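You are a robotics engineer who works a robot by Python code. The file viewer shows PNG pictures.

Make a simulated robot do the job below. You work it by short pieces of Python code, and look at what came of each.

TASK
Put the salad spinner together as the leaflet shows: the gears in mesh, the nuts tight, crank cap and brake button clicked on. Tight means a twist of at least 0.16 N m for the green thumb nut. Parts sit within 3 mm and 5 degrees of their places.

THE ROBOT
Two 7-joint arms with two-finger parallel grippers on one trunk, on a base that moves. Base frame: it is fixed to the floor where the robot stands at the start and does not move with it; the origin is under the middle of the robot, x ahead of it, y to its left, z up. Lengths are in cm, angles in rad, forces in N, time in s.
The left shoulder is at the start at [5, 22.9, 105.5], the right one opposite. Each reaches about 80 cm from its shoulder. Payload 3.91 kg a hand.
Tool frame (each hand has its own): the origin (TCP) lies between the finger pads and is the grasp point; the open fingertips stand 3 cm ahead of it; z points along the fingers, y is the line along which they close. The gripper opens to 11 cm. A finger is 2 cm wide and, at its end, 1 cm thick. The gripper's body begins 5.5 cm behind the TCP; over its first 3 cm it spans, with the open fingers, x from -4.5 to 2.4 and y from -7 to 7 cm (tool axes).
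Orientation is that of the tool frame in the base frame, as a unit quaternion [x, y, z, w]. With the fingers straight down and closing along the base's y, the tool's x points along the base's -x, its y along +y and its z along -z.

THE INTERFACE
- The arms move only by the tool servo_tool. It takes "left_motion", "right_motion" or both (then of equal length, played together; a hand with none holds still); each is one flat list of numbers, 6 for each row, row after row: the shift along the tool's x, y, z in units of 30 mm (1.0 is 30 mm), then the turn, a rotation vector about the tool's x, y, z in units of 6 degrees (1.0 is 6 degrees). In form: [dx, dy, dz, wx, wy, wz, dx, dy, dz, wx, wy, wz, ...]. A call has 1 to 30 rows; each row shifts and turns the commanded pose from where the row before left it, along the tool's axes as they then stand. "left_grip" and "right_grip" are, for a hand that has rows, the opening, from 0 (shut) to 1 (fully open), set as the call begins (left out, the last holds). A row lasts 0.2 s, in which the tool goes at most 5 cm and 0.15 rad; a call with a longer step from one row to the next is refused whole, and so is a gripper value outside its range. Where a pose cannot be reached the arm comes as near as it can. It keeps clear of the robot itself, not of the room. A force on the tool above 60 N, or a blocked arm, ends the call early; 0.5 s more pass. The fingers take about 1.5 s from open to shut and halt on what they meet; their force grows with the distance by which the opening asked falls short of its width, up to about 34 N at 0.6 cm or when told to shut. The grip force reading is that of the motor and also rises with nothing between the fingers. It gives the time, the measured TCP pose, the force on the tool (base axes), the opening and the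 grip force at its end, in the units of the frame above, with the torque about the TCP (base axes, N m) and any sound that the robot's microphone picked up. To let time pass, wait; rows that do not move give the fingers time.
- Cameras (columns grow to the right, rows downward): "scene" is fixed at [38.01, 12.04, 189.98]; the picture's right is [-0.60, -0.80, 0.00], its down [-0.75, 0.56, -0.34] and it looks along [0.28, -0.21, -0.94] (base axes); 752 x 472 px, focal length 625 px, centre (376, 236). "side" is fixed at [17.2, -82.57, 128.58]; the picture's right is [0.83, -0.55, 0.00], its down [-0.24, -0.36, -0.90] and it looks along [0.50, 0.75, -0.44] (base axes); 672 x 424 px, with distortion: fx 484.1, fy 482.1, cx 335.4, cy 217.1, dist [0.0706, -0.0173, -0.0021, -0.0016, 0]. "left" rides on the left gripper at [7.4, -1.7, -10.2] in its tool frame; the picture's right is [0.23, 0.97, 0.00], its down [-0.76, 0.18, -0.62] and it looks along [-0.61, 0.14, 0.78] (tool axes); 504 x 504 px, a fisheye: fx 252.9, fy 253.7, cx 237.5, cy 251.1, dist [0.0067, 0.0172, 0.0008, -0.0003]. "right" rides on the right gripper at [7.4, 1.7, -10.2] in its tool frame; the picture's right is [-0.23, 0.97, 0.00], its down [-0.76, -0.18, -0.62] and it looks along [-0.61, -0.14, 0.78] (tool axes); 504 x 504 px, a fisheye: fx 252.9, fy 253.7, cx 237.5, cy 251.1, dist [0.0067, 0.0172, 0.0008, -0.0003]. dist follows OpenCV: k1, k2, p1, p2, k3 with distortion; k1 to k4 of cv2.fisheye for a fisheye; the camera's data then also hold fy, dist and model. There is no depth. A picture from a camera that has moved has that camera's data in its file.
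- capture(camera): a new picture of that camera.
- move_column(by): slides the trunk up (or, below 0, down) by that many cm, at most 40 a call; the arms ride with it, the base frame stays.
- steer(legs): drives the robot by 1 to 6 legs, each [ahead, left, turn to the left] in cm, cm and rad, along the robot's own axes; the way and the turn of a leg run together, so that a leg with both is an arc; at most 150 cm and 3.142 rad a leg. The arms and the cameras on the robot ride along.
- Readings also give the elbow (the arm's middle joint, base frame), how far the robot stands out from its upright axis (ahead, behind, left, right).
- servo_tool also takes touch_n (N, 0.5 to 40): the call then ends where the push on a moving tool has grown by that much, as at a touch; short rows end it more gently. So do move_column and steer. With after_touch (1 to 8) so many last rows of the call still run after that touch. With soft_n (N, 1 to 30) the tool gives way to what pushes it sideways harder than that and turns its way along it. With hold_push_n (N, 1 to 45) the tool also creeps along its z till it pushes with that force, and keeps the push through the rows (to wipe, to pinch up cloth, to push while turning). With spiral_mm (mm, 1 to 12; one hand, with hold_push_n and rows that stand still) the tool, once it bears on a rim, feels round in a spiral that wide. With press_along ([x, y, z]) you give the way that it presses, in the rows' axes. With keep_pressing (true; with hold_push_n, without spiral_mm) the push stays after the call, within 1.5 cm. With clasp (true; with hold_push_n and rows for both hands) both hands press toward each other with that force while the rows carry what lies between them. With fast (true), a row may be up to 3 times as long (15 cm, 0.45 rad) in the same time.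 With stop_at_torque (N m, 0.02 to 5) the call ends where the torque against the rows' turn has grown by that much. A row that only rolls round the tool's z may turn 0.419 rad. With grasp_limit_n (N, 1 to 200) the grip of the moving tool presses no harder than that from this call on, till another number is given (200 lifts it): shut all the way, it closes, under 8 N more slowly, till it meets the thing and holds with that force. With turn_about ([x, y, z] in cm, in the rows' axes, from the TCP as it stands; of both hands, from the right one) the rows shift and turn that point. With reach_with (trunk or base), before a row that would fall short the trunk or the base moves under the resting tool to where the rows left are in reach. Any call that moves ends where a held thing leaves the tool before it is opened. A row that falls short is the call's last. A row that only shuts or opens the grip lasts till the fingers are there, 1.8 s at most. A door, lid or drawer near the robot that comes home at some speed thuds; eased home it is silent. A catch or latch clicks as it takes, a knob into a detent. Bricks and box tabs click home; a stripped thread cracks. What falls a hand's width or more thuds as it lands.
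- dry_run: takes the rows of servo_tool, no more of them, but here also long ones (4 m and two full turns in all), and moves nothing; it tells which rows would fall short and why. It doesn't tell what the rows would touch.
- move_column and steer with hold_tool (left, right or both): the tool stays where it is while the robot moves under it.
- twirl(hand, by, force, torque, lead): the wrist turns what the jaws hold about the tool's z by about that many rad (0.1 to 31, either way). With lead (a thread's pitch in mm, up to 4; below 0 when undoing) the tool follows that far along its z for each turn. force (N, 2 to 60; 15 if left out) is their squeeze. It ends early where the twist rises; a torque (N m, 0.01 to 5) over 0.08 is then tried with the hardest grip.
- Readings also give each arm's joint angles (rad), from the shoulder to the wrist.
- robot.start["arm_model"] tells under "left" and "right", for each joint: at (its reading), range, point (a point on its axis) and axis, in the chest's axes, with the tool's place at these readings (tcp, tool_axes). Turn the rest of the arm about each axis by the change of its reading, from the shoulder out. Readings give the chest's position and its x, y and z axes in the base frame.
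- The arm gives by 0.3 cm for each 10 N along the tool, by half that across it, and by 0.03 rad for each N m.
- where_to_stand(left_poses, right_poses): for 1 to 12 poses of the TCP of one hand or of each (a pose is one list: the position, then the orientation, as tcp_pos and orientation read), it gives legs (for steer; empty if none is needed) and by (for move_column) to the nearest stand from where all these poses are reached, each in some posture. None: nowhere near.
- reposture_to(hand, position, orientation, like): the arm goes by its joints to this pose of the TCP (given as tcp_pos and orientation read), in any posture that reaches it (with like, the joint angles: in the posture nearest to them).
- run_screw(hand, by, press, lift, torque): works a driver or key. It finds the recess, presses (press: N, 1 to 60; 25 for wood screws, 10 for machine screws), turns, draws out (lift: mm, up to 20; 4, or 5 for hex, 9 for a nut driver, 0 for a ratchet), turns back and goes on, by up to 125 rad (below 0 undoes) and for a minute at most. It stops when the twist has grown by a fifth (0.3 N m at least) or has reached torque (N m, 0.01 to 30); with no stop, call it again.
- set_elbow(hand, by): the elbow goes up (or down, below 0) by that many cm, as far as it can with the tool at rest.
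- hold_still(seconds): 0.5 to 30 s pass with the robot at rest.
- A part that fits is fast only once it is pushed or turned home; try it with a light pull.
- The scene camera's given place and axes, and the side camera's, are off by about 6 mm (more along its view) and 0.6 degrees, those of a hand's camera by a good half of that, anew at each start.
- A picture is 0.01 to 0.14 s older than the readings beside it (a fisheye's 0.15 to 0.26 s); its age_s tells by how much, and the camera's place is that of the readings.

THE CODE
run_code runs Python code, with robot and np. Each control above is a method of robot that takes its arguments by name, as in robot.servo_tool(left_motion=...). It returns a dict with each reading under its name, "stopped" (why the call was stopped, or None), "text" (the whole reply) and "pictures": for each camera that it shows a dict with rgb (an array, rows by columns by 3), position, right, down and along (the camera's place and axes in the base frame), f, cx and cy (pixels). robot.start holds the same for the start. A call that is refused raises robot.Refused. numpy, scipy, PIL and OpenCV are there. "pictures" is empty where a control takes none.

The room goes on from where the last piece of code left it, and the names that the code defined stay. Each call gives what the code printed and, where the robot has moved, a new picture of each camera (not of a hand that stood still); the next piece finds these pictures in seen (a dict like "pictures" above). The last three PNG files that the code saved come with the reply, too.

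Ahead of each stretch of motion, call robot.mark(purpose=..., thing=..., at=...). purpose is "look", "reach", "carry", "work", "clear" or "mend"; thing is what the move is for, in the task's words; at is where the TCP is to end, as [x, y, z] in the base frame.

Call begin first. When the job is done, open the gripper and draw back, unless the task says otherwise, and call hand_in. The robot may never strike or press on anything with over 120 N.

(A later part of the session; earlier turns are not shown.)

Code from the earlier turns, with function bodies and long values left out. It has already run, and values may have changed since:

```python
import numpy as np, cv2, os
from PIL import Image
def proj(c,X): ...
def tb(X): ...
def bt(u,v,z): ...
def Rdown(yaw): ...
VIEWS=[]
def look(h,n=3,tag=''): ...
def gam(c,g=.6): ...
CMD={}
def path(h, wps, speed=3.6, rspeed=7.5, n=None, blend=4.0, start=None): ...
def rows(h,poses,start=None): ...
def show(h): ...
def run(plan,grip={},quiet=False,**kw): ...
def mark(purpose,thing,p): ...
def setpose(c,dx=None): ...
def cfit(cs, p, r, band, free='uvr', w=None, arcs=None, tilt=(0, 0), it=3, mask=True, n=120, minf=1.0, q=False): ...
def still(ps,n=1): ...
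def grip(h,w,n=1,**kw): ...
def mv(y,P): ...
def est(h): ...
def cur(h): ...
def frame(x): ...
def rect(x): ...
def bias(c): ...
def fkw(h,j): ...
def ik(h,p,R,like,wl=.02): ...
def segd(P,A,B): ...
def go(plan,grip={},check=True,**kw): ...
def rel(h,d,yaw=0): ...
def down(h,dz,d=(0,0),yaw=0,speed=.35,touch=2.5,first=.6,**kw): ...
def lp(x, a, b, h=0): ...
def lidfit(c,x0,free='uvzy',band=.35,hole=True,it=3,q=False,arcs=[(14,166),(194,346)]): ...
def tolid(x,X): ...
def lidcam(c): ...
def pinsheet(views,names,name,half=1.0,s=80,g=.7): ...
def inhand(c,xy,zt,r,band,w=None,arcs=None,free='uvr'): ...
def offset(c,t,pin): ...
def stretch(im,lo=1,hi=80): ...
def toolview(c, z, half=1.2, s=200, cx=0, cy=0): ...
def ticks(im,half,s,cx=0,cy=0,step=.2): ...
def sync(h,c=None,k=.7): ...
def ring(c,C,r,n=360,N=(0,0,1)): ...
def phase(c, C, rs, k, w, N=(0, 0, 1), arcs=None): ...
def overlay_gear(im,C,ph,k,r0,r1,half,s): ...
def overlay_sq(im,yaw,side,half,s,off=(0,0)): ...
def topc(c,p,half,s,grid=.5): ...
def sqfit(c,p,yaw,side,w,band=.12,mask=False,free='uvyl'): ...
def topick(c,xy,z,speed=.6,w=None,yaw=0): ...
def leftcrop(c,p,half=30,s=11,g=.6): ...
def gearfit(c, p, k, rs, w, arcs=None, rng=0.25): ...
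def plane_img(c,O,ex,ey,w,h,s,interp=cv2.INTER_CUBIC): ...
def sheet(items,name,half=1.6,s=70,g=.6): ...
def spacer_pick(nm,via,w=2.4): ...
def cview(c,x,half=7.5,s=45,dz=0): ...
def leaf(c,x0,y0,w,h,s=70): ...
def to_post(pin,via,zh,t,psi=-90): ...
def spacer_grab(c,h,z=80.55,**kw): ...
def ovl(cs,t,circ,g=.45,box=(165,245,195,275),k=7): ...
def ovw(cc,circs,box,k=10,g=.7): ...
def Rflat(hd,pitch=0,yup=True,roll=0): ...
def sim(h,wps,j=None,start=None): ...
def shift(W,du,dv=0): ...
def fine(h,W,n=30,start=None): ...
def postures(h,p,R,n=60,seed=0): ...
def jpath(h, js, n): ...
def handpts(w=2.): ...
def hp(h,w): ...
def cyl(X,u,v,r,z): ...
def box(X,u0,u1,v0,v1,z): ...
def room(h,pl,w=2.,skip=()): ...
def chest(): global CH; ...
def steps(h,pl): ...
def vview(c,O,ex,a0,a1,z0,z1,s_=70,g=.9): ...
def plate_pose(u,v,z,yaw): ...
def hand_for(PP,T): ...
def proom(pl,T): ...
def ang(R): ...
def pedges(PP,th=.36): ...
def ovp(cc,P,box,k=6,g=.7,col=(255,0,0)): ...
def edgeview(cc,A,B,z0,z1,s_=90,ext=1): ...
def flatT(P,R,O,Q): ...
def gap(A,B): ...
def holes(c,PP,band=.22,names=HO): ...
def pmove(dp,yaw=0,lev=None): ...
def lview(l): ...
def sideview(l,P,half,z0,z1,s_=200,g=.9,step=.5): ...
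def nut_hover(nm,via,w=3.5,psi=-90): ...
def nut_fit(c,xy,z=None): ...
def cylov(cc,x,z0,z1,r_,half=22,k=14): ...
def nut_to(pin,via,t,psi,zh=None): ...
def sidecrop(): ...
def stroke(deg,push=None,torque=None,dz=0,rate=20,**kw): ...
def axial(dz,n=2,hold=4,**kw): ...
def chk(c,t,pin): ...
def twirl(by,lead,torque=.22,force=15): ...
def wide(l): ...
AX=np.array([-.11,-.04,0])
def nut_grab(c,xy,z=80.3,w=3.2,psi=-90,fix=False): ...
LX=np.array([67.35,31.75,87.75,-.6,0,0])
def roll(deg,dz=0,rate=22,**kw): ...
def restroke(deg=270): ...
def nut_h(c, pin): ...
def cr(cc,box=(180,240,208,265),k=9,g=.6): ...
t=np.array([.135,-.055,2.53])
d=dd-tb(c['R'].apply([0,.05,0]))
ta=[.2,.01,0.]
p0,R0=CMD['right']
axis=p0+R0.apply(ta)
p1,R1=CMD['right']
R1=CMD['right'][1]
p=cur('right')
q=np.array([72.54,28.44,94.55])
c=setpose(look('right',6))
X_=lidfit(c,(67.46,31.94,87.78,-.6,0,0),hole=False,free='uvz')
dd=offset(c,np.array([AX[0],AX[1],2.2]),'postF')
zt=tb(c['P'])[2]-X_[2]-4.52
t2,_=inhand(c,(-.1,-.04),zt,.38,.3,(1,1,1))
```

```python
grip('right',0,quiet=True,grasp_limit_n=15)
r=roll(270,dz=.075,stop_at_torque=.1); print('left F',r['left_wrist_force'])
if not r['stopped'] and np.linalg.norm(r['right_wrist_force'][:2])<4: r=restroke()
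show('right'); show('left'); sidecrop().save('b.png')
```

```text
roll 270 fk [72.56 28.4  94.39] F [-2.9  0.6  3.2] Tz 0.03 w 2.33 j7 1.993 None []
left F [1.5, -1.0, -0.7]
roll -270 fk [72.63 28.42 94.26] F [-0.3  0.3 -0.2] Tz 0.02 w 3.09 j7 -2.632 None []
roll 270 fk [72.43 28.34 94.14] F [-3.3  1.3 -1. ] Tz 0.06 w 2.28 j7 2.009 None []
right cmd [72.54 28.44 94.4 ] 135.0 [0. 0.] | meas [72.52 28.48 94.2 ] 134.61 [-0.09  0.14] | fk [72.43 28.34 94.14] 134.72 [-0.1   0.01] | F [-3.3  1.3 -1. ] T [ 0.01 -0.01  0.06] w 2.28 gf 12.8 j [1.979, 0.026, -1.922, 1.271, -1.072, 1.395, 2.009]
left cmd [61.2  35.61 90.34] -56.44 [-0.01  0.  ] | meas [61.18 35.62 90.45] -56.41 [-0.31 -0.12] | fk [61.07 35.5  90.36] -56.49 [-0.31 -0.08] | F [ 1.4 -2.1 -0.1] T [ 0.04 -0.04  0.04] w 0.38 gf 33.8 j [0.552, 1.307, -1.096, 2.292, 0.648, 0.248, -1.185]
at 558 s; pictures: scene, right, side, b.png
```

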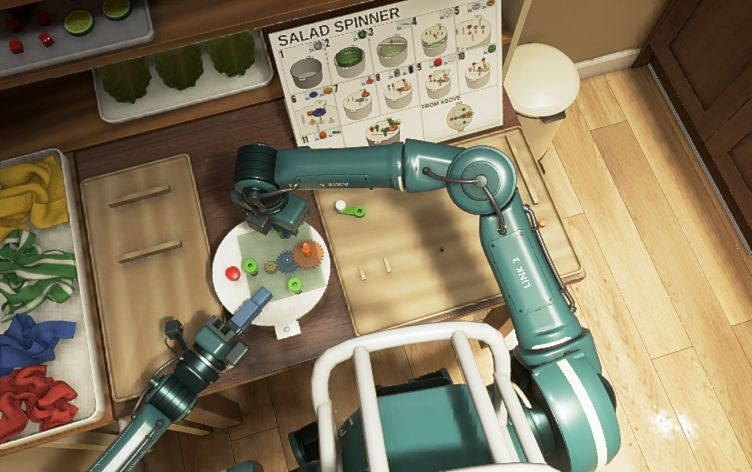

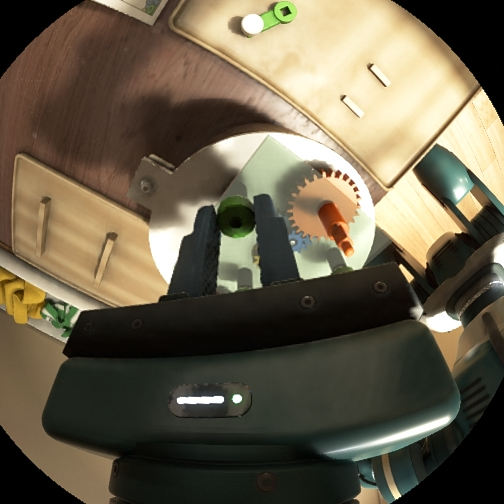

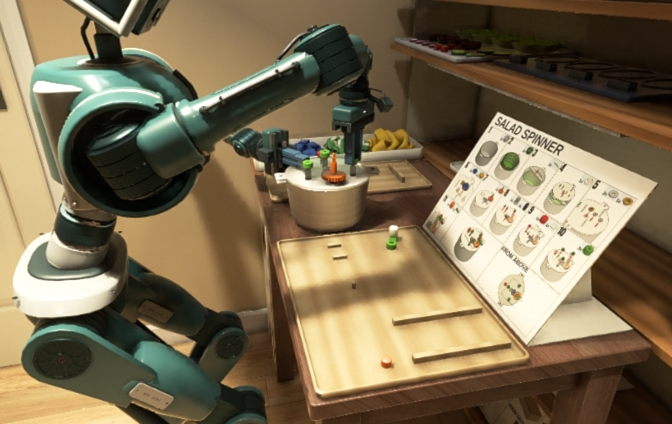

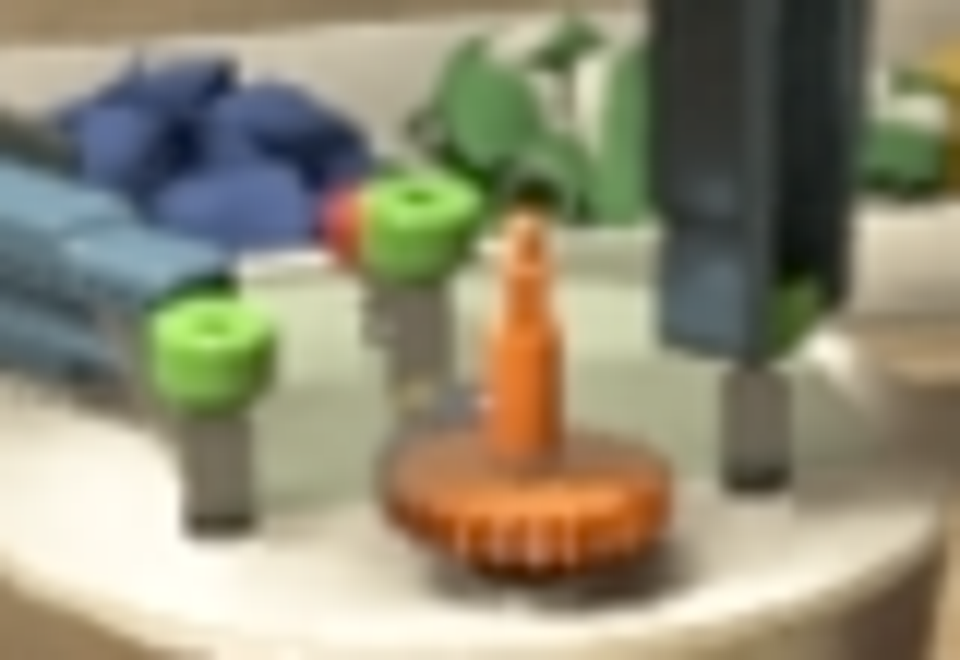

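```python
p,R1=CMD['right']
run({'right':[(p,R1),(p+bt(-.09,.02,0),R1)]},{'right':3.1},quiet=True); roll(-270); grip('right',0,quiet=True,grasp_limit_n=15)
r=roll(270,dz=.075,stop_at_torque=.1)
if not r['stopped']: r=restroke()
show('right'); show('left'); sidecrop().save('b.png')
```

```text
roll -270 fk [72.63 28.33 94.13] F [-0.   0.6 -0.7] Tz -0.05 w 3.12 j7 -2.627 None []
roll 270 fk [72.65 28.29 94.08] F [-0.1  0.2  0.4] Tz 0.03 w 2.32 j7 2.0 None []
roll -270 fk [72.58 28.44 94.22] F [0.3 0.2 0.3] Tz -0.02 w 3.1 j7 -2.63 None []
roll 270 fk [72.49 28.44 93.88] F [-0.2  1.3  0.4] Tz 0.0 w 2.33 j7 2.011 None []
right cmd [72.45 28.46 94.25] 135.0 [0. 0.] | meas [72.44 28.41 94.03] 134.77 [-0.2   0.16] | fk [72.49 28.44 93.88] 134.72 [-0.13  0.21] | F [-0.2  1.3  0.4] T [0.01 0.03 0.  ] w 2.33 gf 12.8 j [1.974, 0.031, -1.915, 1.274, -1.079, 1.396, 2.011]
left cmd [61.2  35.61 90.34] -56.44 [-0.01  0.  ] | meas [61.15 35.64 90.29] -56.73 [-0.33  0.04] | fk [61.08 35.63 90.22] -56.66 [-0.34 -0.1 ] | F [ 0.6 -1.1  0.1] T [-0.01 -0.12 -0.09] w 0.38 gf 33.5 j [0.559, 1.309, -1.101, 2.293, 0.642, 0.25, -1.176]
at 575 s; pictures: scene, side, b.png
```

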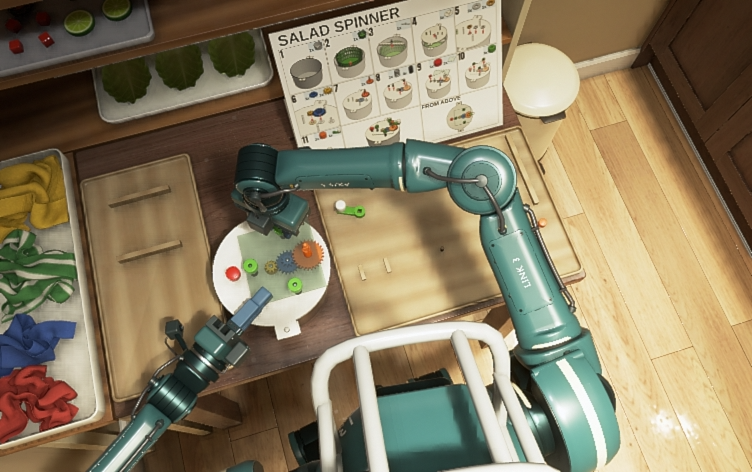

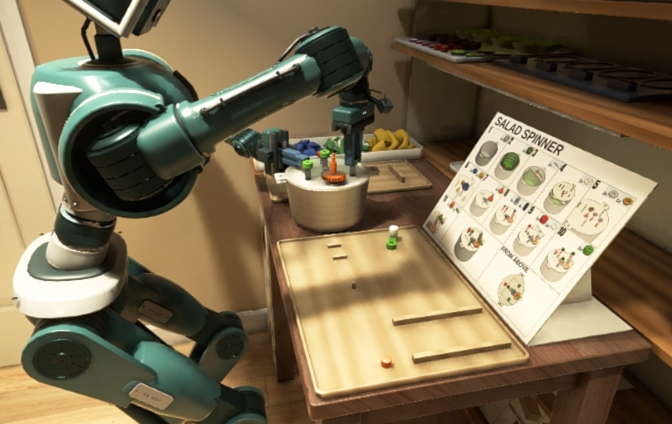

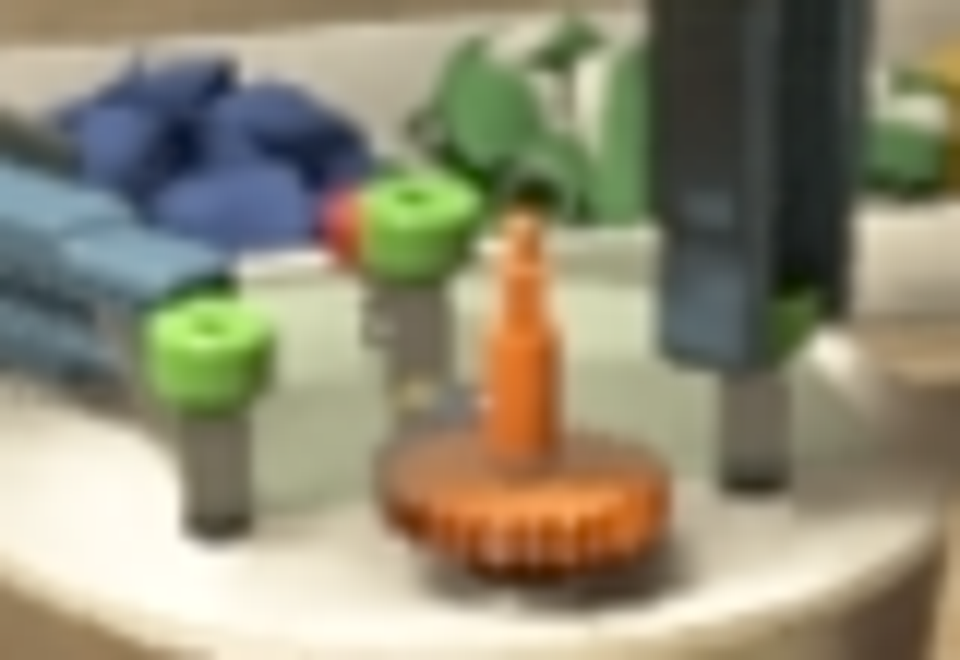

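```python
r=twirl(9,.95); print(r['text'][-900:]); sidecrop().save('b.png')
```

```text
right cmd [72.45 28.42 93.91] -156.42 [0. 0.] | meas [72.47 28.37 93.9 ] -156.4 [-0.28 -0.23] | fk [72.43 28.46 93.86] -156.44 [-0.31 -0.25] | F [ 0.4 -0.5  0.8] T [0.02 0.01 0.01] w 3.65 gf 0.1 j [1.815, 0.061, -1.682, 1.267, -1.306, 1.56, 0.871]
left cmd [61.2  35.61 90.34] -56.44 [-0.01  0.  ] | meas [61.15 35.64 90.31] -56.49 [-0.14 -0.18] | fk [61.08 35.65 90.23] -56.55 [-0.15 -0.13] | F [-0.3 -0.5 -0.3] T [ 0.05 -0.    0.01] w 0.38 gf 34.0 j [0.559, 1.311, -1.1, 2.295, 0.646, 0.246, -1.178]
fk moved [-0.064  0.027 -0.021] took 35.2
   > left_mean force: [-0.31, -0.35, 0.14]
   > right_mean force: [0.1, -0.11, -0.03]
   > fingers rolled: 5.079
   > strokes: 4
the twist at the wrist rose to the torque asked for
_mean force: [-0.31, -0.35, 0.14]
left_torque: [0.05, -0.02, 0.01]
left_grip_width: 0.38
left_gripper_force: 34.0
left_joint angles: [0.559, 1.311, -1.1, 2.295, 0.646, 0.246, -1.178]
left_elbow: [54.01, 58.1, 97.82]
right_tcp_pos: [77.79, 2.28, 93.9]
right_orientation: [0.999, 0.034, -0.003, 0.001]
right_wrist_force: [0.2, -0.6, 0.8]
right_mean force: [0.1, -0.11, -0.03]
right_torque: [0.02, 0.0, 0.01]
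right_grip_width: 3.65
right_gripper_force: 0.1
right_joint angles: [1.815, 0.061, -1.682, 1.267, -1.306, 1.56, 0.871]
right_elbow: [58.86, -20.72, 112.84]
trunk travel left (down, up): [-27.7, 22.6]
robot x, y, heading: [30.04, 10.25, -0.25]
stands out: [58.1, 29.5, 59.0, 29.5]
chest position: [30.21, 10.23, 105.56]
chest axes: [[0.9685, -0.249, 0.0], [0.249, 0.9685, 0.0001], [0.0, -0.0001, 1.0]]
fingers rolled: 5.079
strokes: 4
stopped: the twist at the wrist rose to the torque asked for
at 610 s; pictures: scene, right, side, b.png
```

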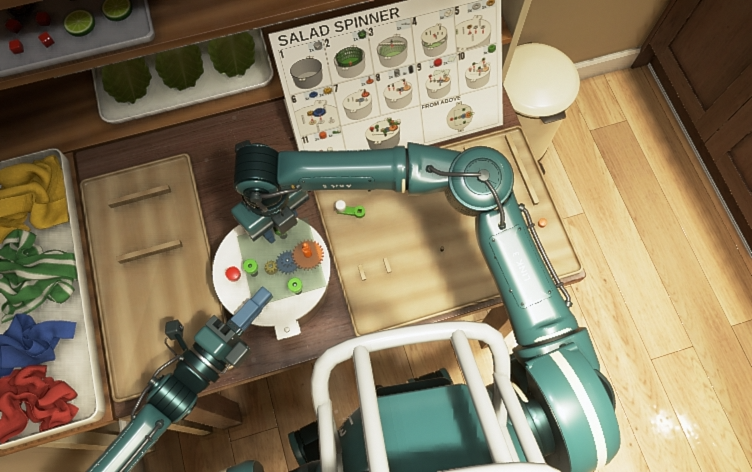

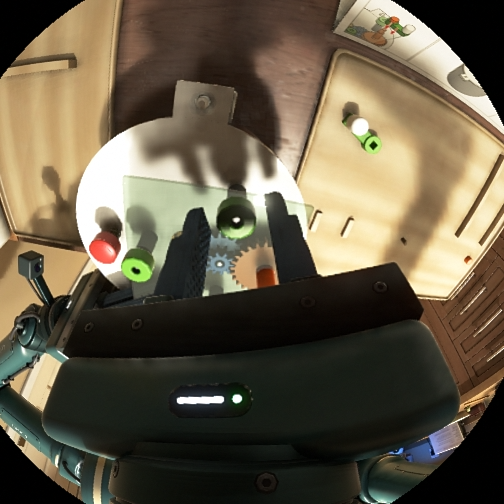

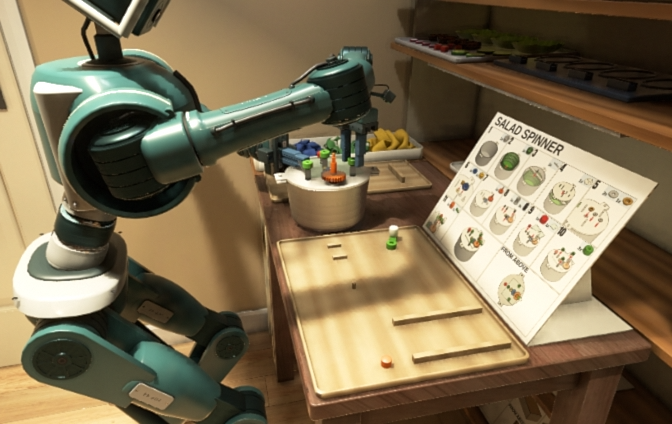

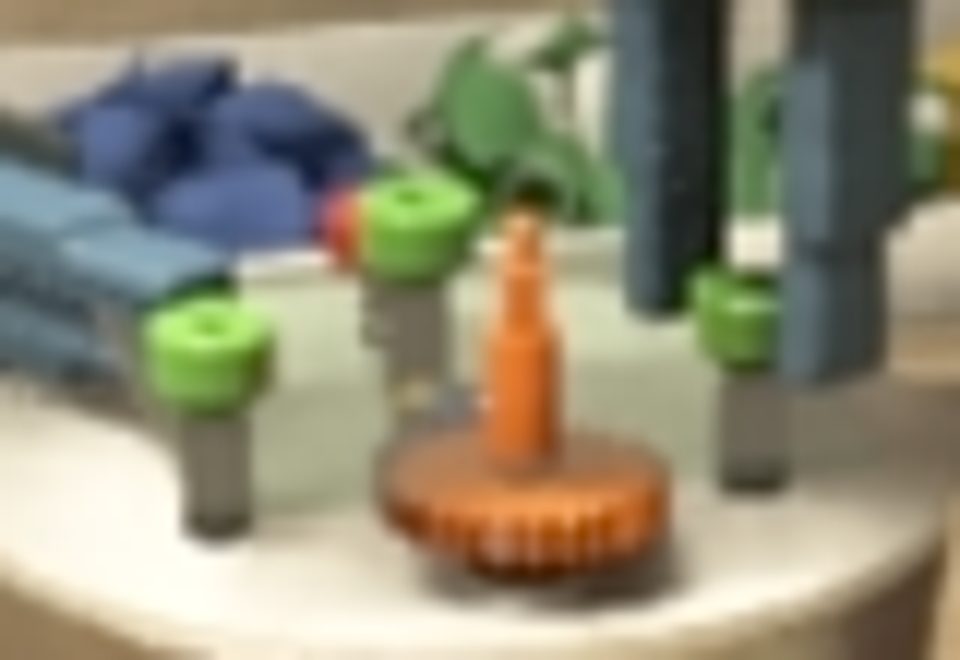

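```python
c=setpose(look('right',8)); lidfit(c,(67.4,31.8,87.78,-.6,0,0),hole=False); print('nut h',nut_h(c,'postF'))
vs=[(i,v) for i,v in enumerate(VIEWS) if v['hand']=='right' and 'P' in v]
sc=[]
for i,v in vs:
    P=bt(77.8,14.5,77.8); dvec=P-v['position']; D=np.linalg.norm(dvec); q=proj(v,P); q=np.ravel(q)
    if dvec@v['along']/D>.5 and 10<q[0]<494 and 10<q[1]<230: sc.append((round(D,1),i,tb(v['position']).round(0),q.round(0)))
sc.sort(key=lambda x:x[0])
for s_ in sc[:25]: print(s_)
ims=[topc(gam(VIEWS[s_[1]],1.),(78,14.8,77.8),4,50,1) for s_ in sc[:8]]
Image.fromarray(np.vstack([np.hstack(ims[:4]),np.hstack(ims[4:8])])).save('a.png')
```

```text
lid right [67.243 31.828 87.704] yaw -0.92 tilt [0. 0.] med 0.11 85 0 [0, 8, 0, 8]
nut h 4.056388124854331
(np.float64(15.6), 102, array([86., 16., 91.]), array([110., 149.]))
(np.float64(16.2), 89, array([75.,  8., 92.]), array([359.,  23.]))
(np.float64(17.4), 100, array([86., 16., 93.]), array([123., 143.]))
(np.float64(20.1), 86, array([75.,  8., 96.]), array([332.,  33.]))
(np.float64(24.2), 117, array([60., 24., 91.]), array([473., 219.]))
(np.float64(25.5), 116, array([60., 24., 93.]), array([456., 206.]))
(np.float64(28.6), 213, array([ 76.,  22., 105.]), array([266.,  12.]))
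(np.float64(30.7), 220, array([ 80.,  30., 104.]), array([368., 137.]))
(np.float64(30.8), 20, array([ 72.,  17., 108.]), array([288.,  97.]))
(np.float64(31.2), 215, array([ 66.,  24., 105.]), array([107., 135.]))
(np.float64(31.6), 211, array([ 66.,  25., 105.]), array([108., 134.]))
(np.float64(32.4), 201, array([ 70.,  31., 104.]), array([404.,  74.]))
(np.float64(32.7), 208, array([ 66.,  25., 106.]), array([113., 133.]))
(np.float64(32.8), 92, array([ 69.,  33., 104.]), array([339., 219.]))
(np.float64(33.2), 173, array([ 61.,  21., 106.]), array([76., 65.]))
(np.float64(33.2), 175, array([ 61.,  21., 106.]), array([78., 65.]))
(np.float64(33.5), 176, array([ 61.,  21., 106.]), array([79., 65.]))
(np.float64(33.5), 179, array([ 61.,  21., 106.]), array([79., 65.]))
(np.float64(33.8), 43, array([ 69.,  33., 104.]), array([336., 221.]))
(np.float64(34.4), 90, array([ 69.,  32., 106.]), array([333., 211.]))
(np.float64(36.3), 198, array([ 56.,  24., 105.]), array([ 81., 190.]))
(np.float64(36.8), 196, array([ 56.,  24., 106.]), array([ 83., 190.]))
(np.float64(36.8), 197, array([ 56.,  24., 106.]), array([ 83., 190.]))
(np.float64(37.1), 170, array([ 55.,  25., 106.]), array([ 89., 202.]))
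(np.float64(37.2), 140, array([47., -7., 80.]), array([232., 213.]))
at 610 s; pictures: a.png
```

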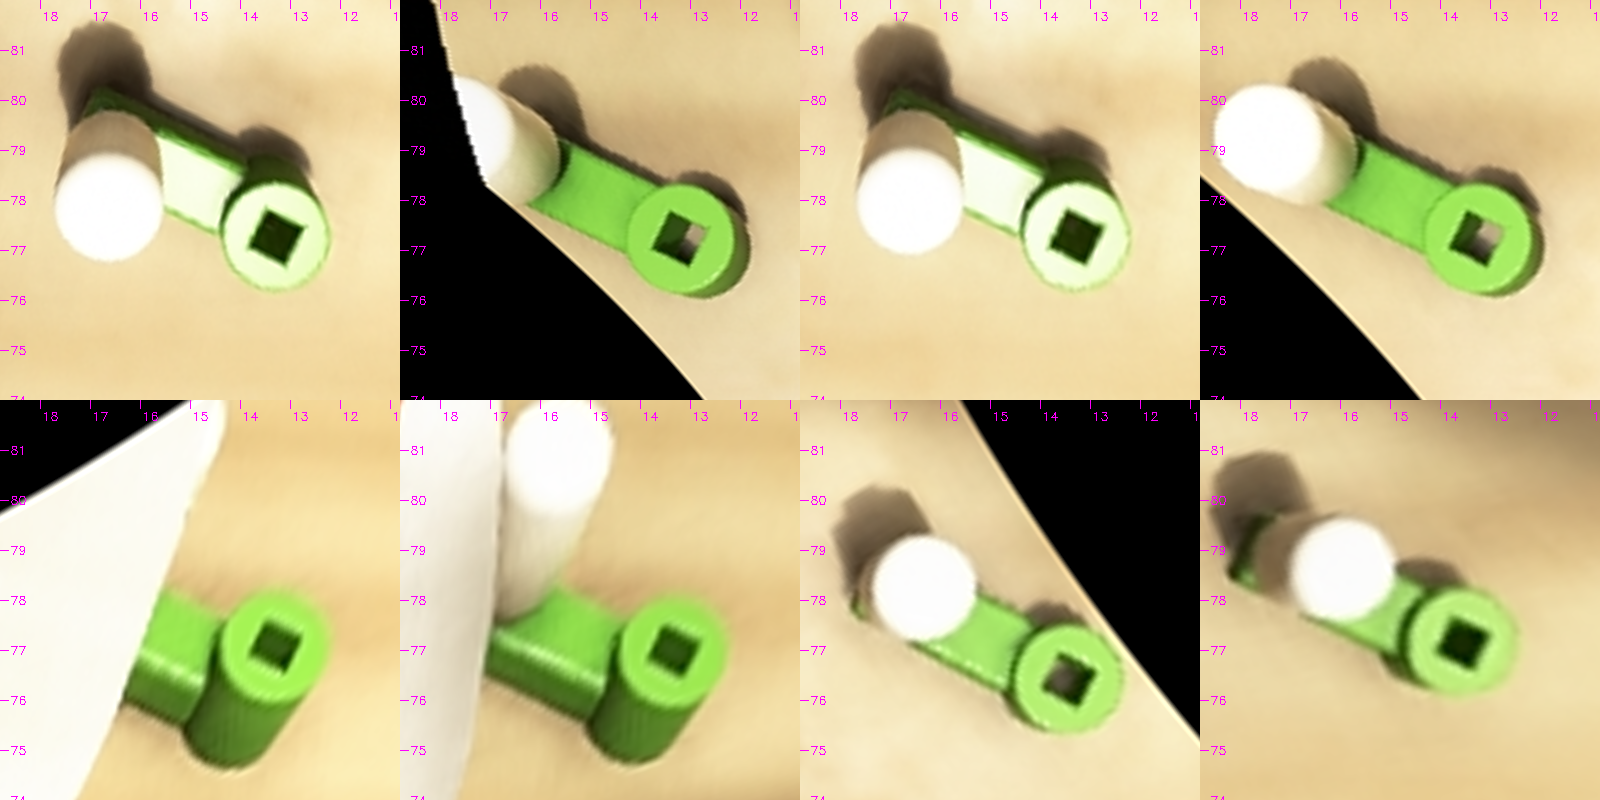

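```python
ims=[]
for i in (208,211,215):
    v=VIEWS[i]; X_=lidfit(v,v['lid'],hole=False); P=tb(lp(X_,6.6,0)); print(i,P.round(3))
    ims.append(np.vstack([topc(gam(v,1.3),(P[0],P[1],P[2]+h_),1.2,200,.5) for h_ in (4.3,5.8)]))
Image.fromarray(np.hstack(ims)).save('a.png')
l=setpose(look('left',8)); print(tb(l['position']).round(2))
Image.fromarray(sideview(l,(67.3,25.15),2.5,89.5,95.5,160,.9,.5)).save('b.png')
v=VIEWS[140]; Image.fromarray(sideview(v,(78,15),4,75.5,81,130,.9,.5)).save('c.png')
```

```text
lid right [67.449 31.971 87.803] yaw -0.75 tilt [0. 0.] med 0.14 129 0 [8, 3, 5, 0]
208 [67.363 25.372 87.803]
lid right [67.462 31.944 87.776] yaw -0.61 tilt [0. 0.] med 0.13 129 0 [6, 3, 2, 0]
211 [67.392 25.345 87.776]
lid right [67.374 31.807 87.818] yaw 0.7 tilt [0. 0.] med 0.14 126 0 [4, 8, 1, 0]
215 [67.454 25.207 87.818]
[61.92 48.06 88.61]
at 610 s; pictures: a.png, b.png, c.png
```

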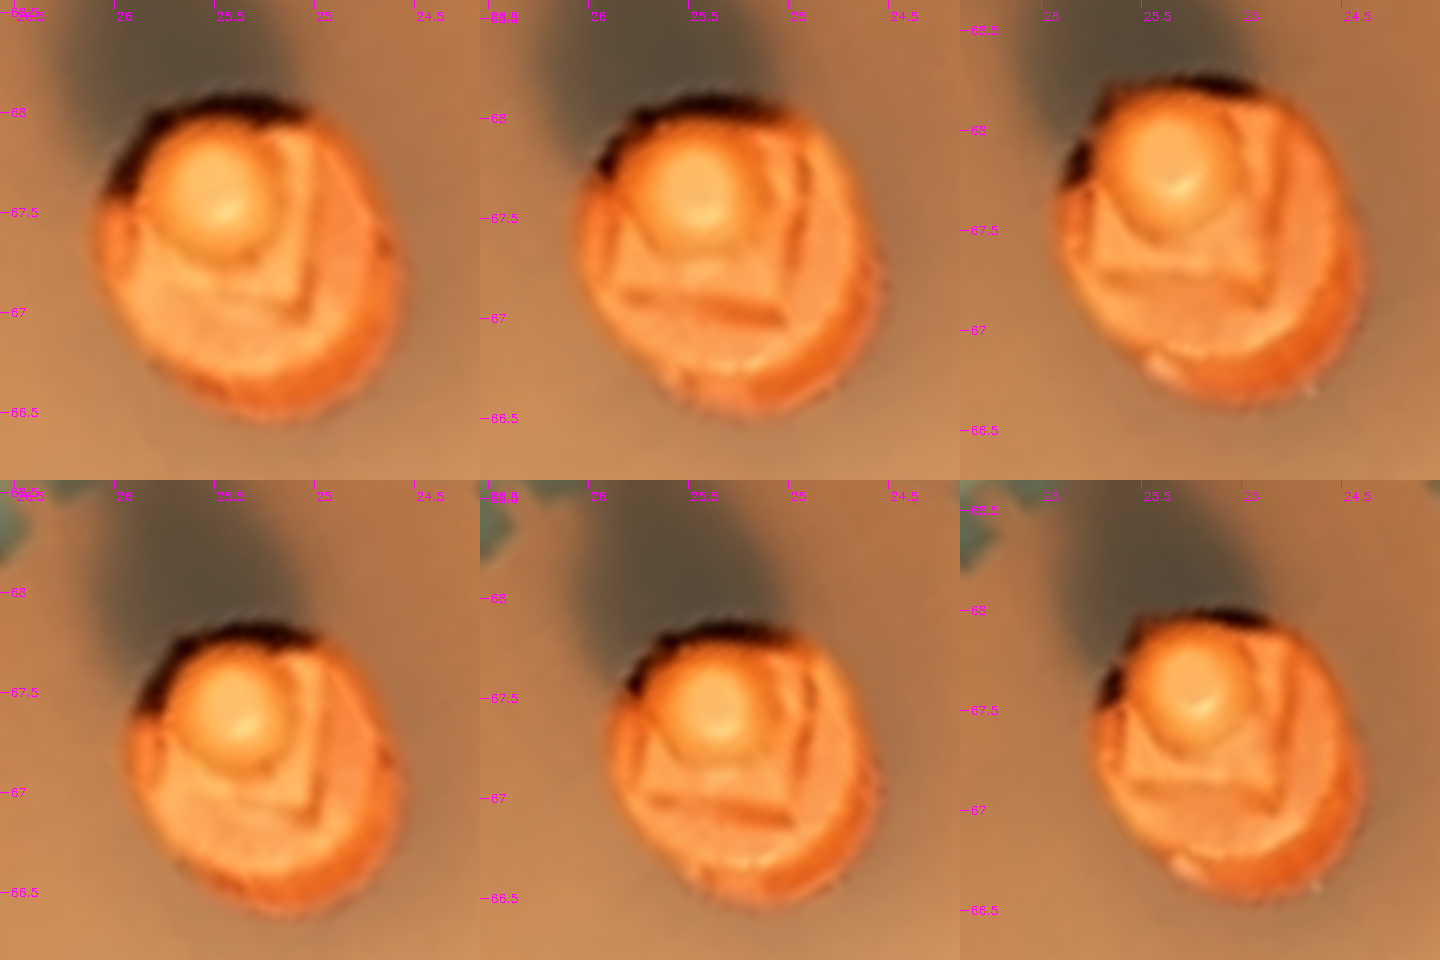

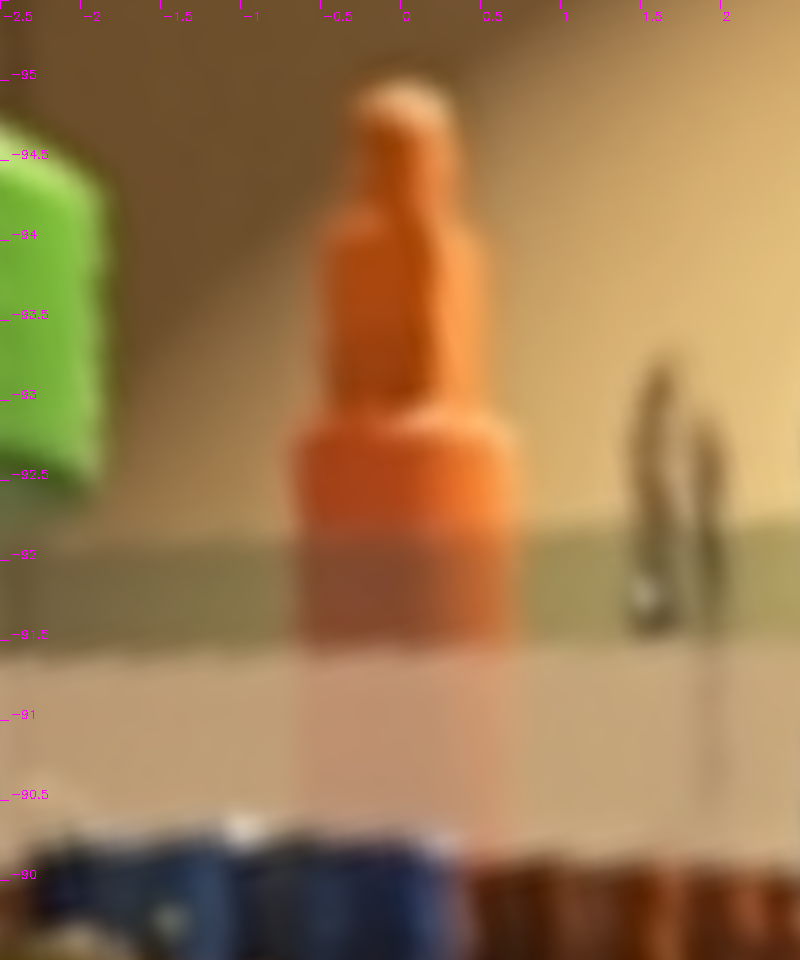

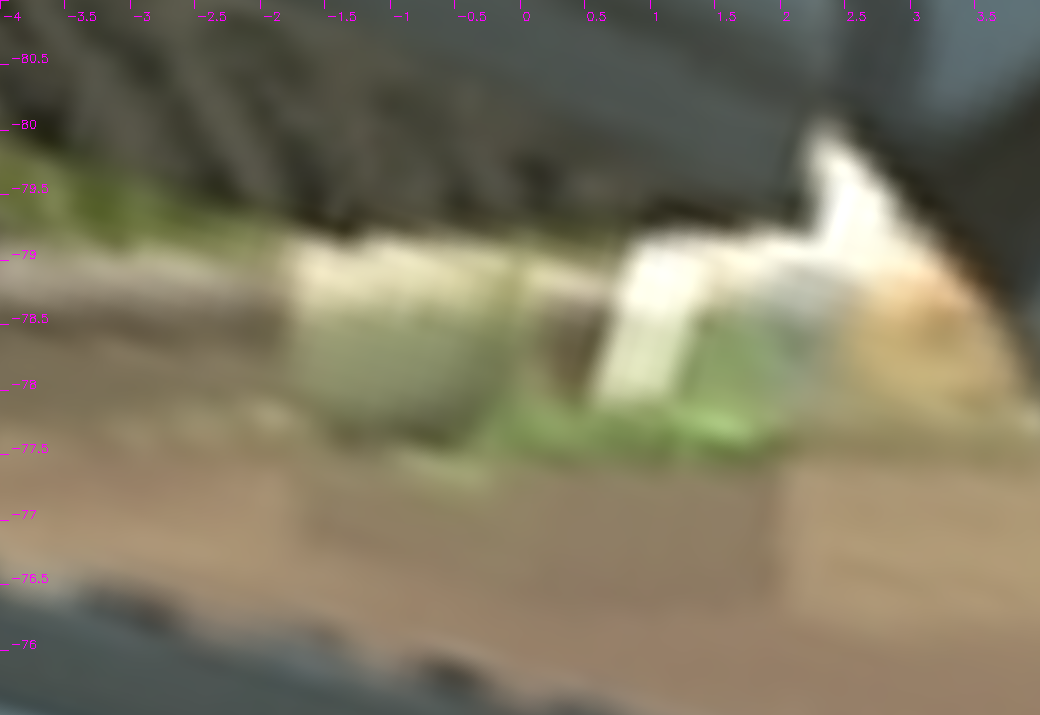

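```python
def teeth(v,X_,h=1.75,r0=2.75,r1=3.05,arc=(-170,20)):
    P=lp(X_,6.6,0,h); th=np.radians(np.arange(arc[0],arc[1],.75)); img=gam(v,1.)['rgb'].astype(np.float32); val=0
    for r_ in np.linspace(r0,r1,4):
        Q=np.array([np.ravel(proj(v,P+bt(r_*np.cos(a),r_*np.sin(a),0))) for a in th]).astype(np.float32)
        s_=cv2.remap(img,Q[:,:1].copy(),Q[:,1:].copy(),cv2.INTER_LINEAR)[:,0]; val=val+(s_[:,0]-s_[:,2])
    val=(val-val.mean())*np.hanning(len(val)); out=[(abs((val*np.exp(-1j*n*th)).sum()),n,np.degrees(-np.angle((val*np.exp(-1j*n*th)).sum()))/n) for n in range(18,34)]
    return max(out)
ims=[]
for i in (173,175,195,198,208,211,215):
    v=VIEWS[i]; X_=lidfit(v,v.get('lid',LX),hole=False,free='uvz',q=True); X_[3]=-.7
    print(i,np.round(teeth(v,X_,arc=(-200,20)),2),np.round(teeth(v,X_,r0=2.9,r1=3.2,arc=(-200,20)),2))
v=VIEWS[211]; X_=v['lid']; Image.fromarray(topc(gam(v,1.),tb(lp(X_,6.6,0,1.75)),4,110,1)).save('a.png')
print([j['range'] for j in robot.start['arm_model']['right']['joints']] if 'joints' in robot.start['arm_model']['right'] else robot.start['arm_model']['right'])
```

```text
173 [1570.12   25.      1.65] [237.37  18.     6.38]
175 [1526.37   25.      2.46] [264.31  18.     7.57]
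195 [2507.85   24.      4.91] [585.72  28.    -2.57]
198 [2861.26   24.      5.44] [723.65  24.     5.71]
208 [1382.72   26.     -2.79] [145.48  26.    -3.57]
211 [1388.96   26.     -2.61] [171.04  21.     3.79]
215 [2.80544e+03 2.70000e+01 8.40000e-01] [691.35  28.    -1.01]
{'at': [-0.13806, 2.19178, 0.62448, 1.80083, -0.8519, 1.79088, -2.58239], 'range': [[-1.15192, 2.96706], [-0.40143, 2.56563], [-2.56563, 2.56563], [0.03491, 2.51327], [-2.86234, 2.86234], [-2.00713, 2.00713], [-3.00197, 3.00197]], 'point': [[5.0, -16.46, 0.0], [5.0, -22.9, 0.0], [5.74, -30.46, 5.36], [9.22, -47.43, 18.58], [17.72, -43.9, 21.97], [34.61, -33.36, 26.42], [34.61, -33.37, 20.92]], 'axis': [[0.0, -1.0, 0.0], [-0.9905, 0.0, 0.1377], [0.0801, -0.8133, 0.5763], [-0.4882, 0.472, 0.7341], [0.8279, 0.5166, 0.2185], [-0.5293, 0.8484, -0.0004], [0.0004, -0.0002, -1.0]], 'slides': [False, False, False, False, False, False, False], 'tcp': [34.62, -33.37, 7.42], 'tool_axes': [[-1.0, 0.0014, -0.0004], [0.0014, 1.0, -0.0002], [0.0004, -0.0002, -1.0]]}
at 610 s; pictures: a.png
```

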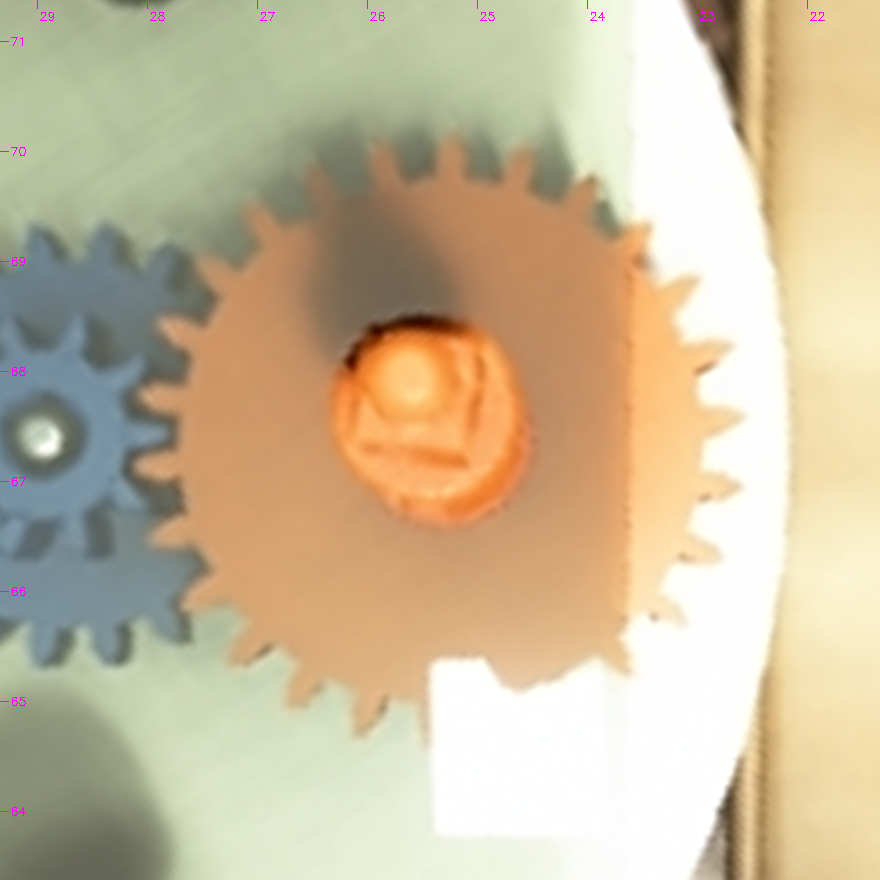

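```python
CMD['right']=est('right'); show('right')
for al in (0,13,20):
    p1=-117+al; p2=p1-162.5
    w=[((72.45,28.4,97.5),Rdown(-156)),((76,16,96),Rdown((p1-156)/2)),((77.2,13.3,84),Rdown(p1)),((77.2,13.3,79.9),Rdown(p1)),((77,13.3,90),Rdown(p1-40)),((74,16,98),Rdown(p1-90)),((69,23,99),Rdown(p2+15)),((67.3,25.2,98.5),Rdown(p2)),((67.3,25.2,95.7),Rdown(p2))]
    print('alpha',al); 
    if al==13: sim('right',w)
    print(robot.dry_run(right_motion=rows('right',[(bt(*p),R) for p,R in w]))['text'][:600])
```

```text
right cmd [72.45 28.42 93.88] -156.42 [-0.29 -0.24] | meas [72.47 28.37 93.9 ] -156.4 [-0.28 -0.23] | fk [72.43 28.46 93.86] -156.44 [-0.31 -0.25] | F [ 0.4 -0.5  0.8] T [0.02 0.01 0.01] w 3.65 gf 0.1 j [1.815, 0.061, -1.682, 1.267, -1.306, 1.56, 0.871]
alpha 0
every row is in reach
alpha 13
right [72.4 28.4 97.5] [ 1.87  0.06 -1.65  1.24 -1.27  1.61  0.85] err 0.0 elbow [ 62.   0. 115.] wrist [ 72.  28. 117.]
right [76 16 96] [ 1.83  0.4  -1.65  1.44 -1.34  1.62  0.25] err 0.0 elbow [ 61. -10. 113.] wrist [ 76.  16. 115.]
right [77.2 13.3 84. ] [ 1.63  0.47 -1.74  1.48 -1.51  1.43 -0.24] err 0.0 elbow [ 62. -12. 107.] wrist [ 77.  13. 103.]
right [77.2 13.3 79.9] [ 1.56  0.46 -1.78  1.45 -1.56  1.36 -0.24] err 0.0 elbow [ 62. -12. 105.] wrist [77. 13. 99.]
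right [77.  13.3 90. ] [ 1.73  0.48 -1.71  1.49 -1.42  1.52  0.46] err 0.0 elbow [ 61. -12. 110.] wrist [ 77.  13. 109.]
right [74 16 98] [ 1.9   0.42 -1.68  1.51 -1.27  1.61  1.42] err 0.0 elbow [ 61. -11. 115.] wrist [ 74.  16. 117.]
right [69 23 99] [ 2.01  0.25 -1.74  1.55 -1.15  1.53  2.59] err 0.0 elbow [ 60.  -6. 118.] wrist [ 69.  23. 118.]
right [67.3 25.2 98.5] [ 2.03  0.19 -1.77  1.56 -1.12  1.49  2.9 ] err 0.0 elbow [ 60.  -4. 119.] wrist [ 67.  25. 118.]
right [67.3 25.2 95.7] [ 1.99  0.19 -1.8   1.59 -1.16  1.43  2.92] err 0.0 elbow [ 61.  -4. 118.] wrist [ 67.  25. 115.]
every row is in reach
alpha 20
every row is in reach
at 610 s; pictures: scene, side
```

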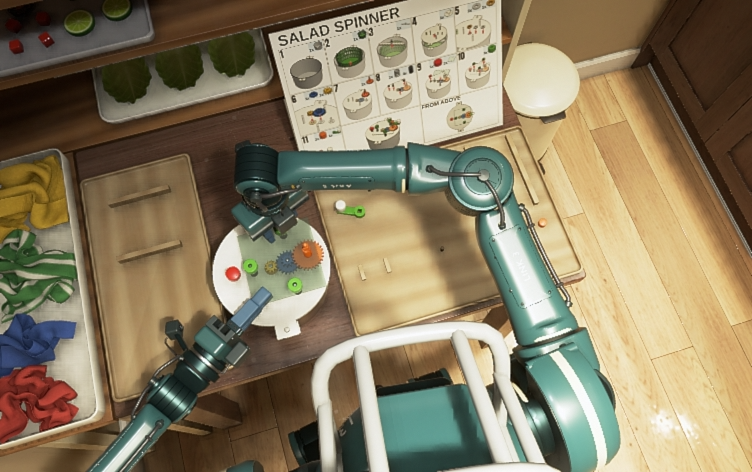

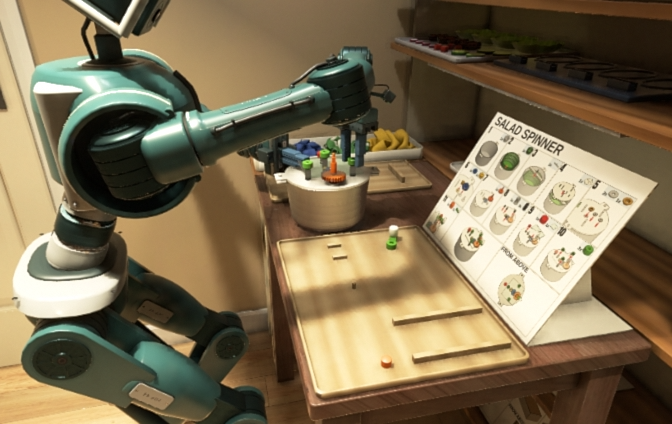

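```python
CMD['right']=(CMD['right'][0]+[0,0,.03],CMD['right'][1])
PS=-108
mark('reach','green crank',(77.2,13.3,79.9))
pl=path('right',[((72.45,28.4,97.2),Rdown(-156.4)),((76.6,16,96),None),((77.2,13.3,88),None),((77.2,13.3,82.6),Rdown(PS))],speed=3.6,blend=3.5); room('right',pl,3.5); steps('right',pl)
for p,R in pl: print(tb(p).round(1),round(ang(R)[0]),end=' | ')
go({'right':still(pl,3)},{'right':3.5})
c=setpose(look('right',6)); sync('right',c); c0=c
Image.fromarray(topc(gam(c,1.),(78,14.8,77.7),4,120,1)).save('a.png')
```

```text
right room {'table': (np.float64(3.0), 10), 'bowl': (np.float64(3.5), 0), 'tabs': (np.float64(2.7), 0), 'shaft': (np.float64(3.9), 2), 'ogear': (np.float64(3.0), 0), 'pL': (np.float64(4.5), 0), 'pF': (np.float64(1.3), 0)}
right 11 max step 3.49 0.124
[72.4 28.4 94.5] -156 | [72.6 28.  96.4] -156 | [73.4 25.4 96.9] -151 | [74.5 22.1 96.6] -145 | [75.6 18.9 96.3] -138 | [76.6 16.  94.7] -131 | [76.9 14.5 91.6] -125 | [77.1 13.6 88.2] -118 | [77.2 13.3 85.1] -113 | [77.2 13.3 83.2] -109 | [77.2 13.3 82.6] -108 | right cmd [77.2 13.3 82.6] -108.0 [0. 0.] | meas [77.18 13.21 82.58] -108.2 [ 0.16 -0.16] | fk [77.2  13.23 82.49] -108.31 [ 0.19 -0.13] | F [ 0.1 -0.8 -0.6] T [-0.01  0.01  0.  ] w 3.52 gf 0.0 j [1.595, 0.469, -1.735, 1.471, -1.538, 1.421, -0.161]
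t 612.9 stopped None chest [ 24.99  19.82 105.56]
   > left_mean force: [-0.1, -0.25, 0.02]
   > right_mean force: [0.35, 0.19, 0.32]
   > right joints allow a turn about the tool's z of: [3.142, -2.793]
at 613 s; pictures: scene, right, side, a.png
```

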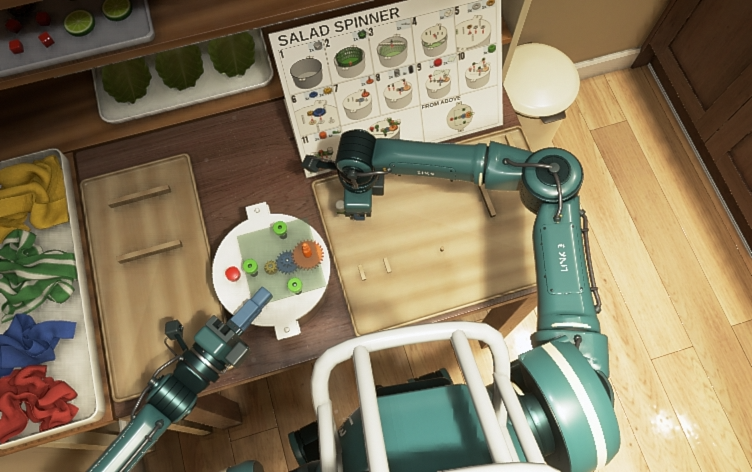

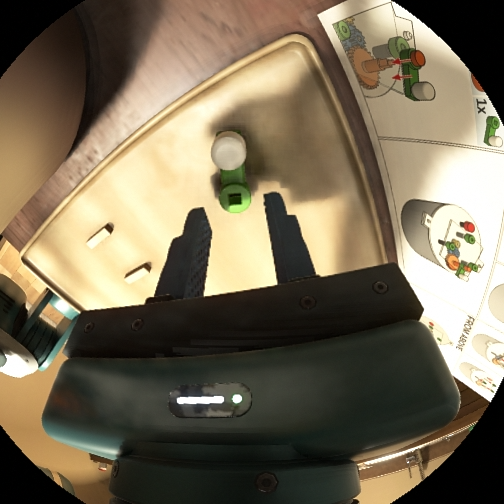

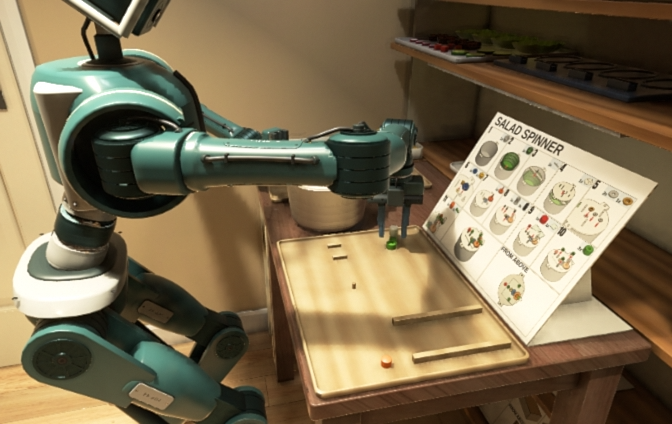

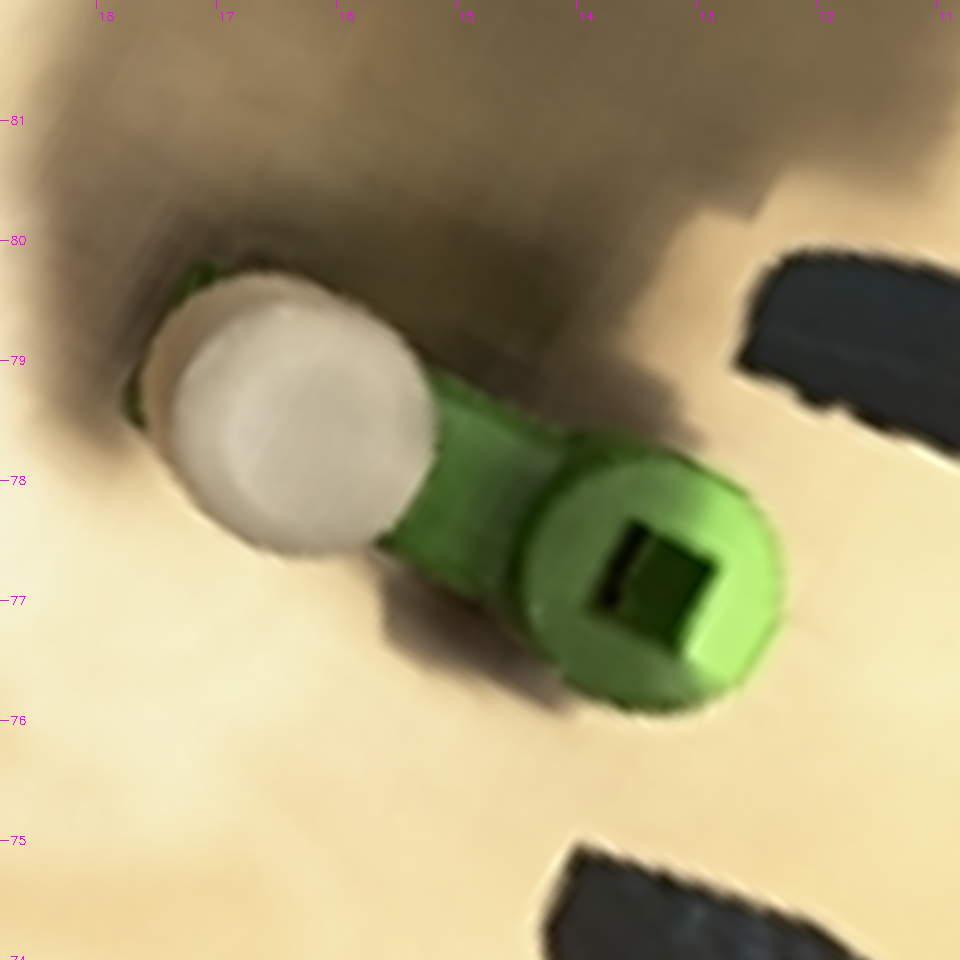

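```python
Image.fromarray(np.clip(gam(c,1.)['rgb'][0:140,320:500],0,255).astype(np.uint8)).resize((1080,840),Image.BICUBIC).rotate(97,Image.BICUBIC,expand=True).save('a.png')
sq=sqfit(c,(77.12,13.33,77.7),-26,.84,(1,1,1),band=.15)
hub=cfit([c],(77.12,13.33,77.7),1.08,.15,'uvr',arcs=[(140,350)],mask=False)
kn=cfit([c],(78.7,16.6,79.6),.95,.3,'uvr',arcs=[(140,350)],mask=False)
print('dir',np.degrees(np.arctan2(kn[1]-sq[1],kn[0]-sq[0])))
# joint triangulation with the older views
for i in (102,100,89,86,117,116):
    v=VIEWS[i]; s2=sqfit(v,(77.2,13.3,77.7),-26,.84,(1,1,1),band=.2); C_=tb(v['position']); print('  ',i,C_.round(1))
    v['ray']=(C_,(s2[:3]-C_)/np.linalg.norm(s2[:3]-C_))
C_=tb(c['position']); c['ray']=(C_,(sq[:3]-C_)/np.linalg.norm(sq[:3]-C_))
def tri(rs):
    A=sum(np.eye(3)-np.outer(d_,d_) for o,d_ in rs); b=sum((np.eye(3)-np.outer(d_,d_))@o for o,d_ in rs); X=np.linalg.solve(A,b); return X.round(3),[np.linalg.norm(np.cross(X-o,d_)).round(2) for o,d_ in rs]
print(tri([VIEWS[i]['ray'] for i in (102,100,89,86,117,116)]+[c['ray']])); print(tri([VIEWS[i]['ray'] for i in (102,100,89,86)]+[c['ray']]))
```

```text
square [77.114 13.36  77.7  ] yaw -26.7 side 0.854 0.06 [10, 10, 10, 10]
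circle [77.124 13.346 77.7  ] r 1.094 tilt [0. 0.] n [70] med 0.12
circle [78.785 16.713 79.6  ] r 0.955 tilt [0. 0.] n [70] med 0.13
dir 63.505904393735484
square [77.191 13.262 77.7  ] yaw -26.6 side 0.857 0.04 [10, 10, 10, 10]
   102 [85.6 16.  91.2]
square [77.199 13.256 77.7  ] yaw -27.2 side 0.856 0.04 [10, 10, 10, 10]
   100 [85.8 16.2 93.1]
square [77.245 13.239 77.7  ] yaw -25.7 side 0.853 0.1 [10, 10, 10, 10]
   89 [74.6  7.7 92.2]
square [77.256 13.274 77.7  ] yaw -26.5 side 0.869 0.15 [10, 10, 10, 10]
   86 [74.6  7.7 96.5]
square [77.214 13.203 77.7  ] yaw -26.9 side 0.827 0.09 [10, 10, 10, 10]
   117 [59.9 24.2 90.9]
square [77.089 13.254 77.7  ] yaw -26.7 side 0.83 0.09 [10, 10, 10, 10]
   116 [59.9 24.3 93.1]
(array([77.187, 13.26 , 77.69 ]), [np.float64(0.0), np.float64(0.01), np.float64(0.06), np.float64(0.07), np.float64(0.05), np.float64(0.07), np.float64(0.12)])
(array([77.202, 13.278, 77.703]), [np.float64(0.02), np.float64(0.02), np.float64(0.06), np.float64(0.05), np.float64(0.12)])
at 613 s; pictures: a.png
```

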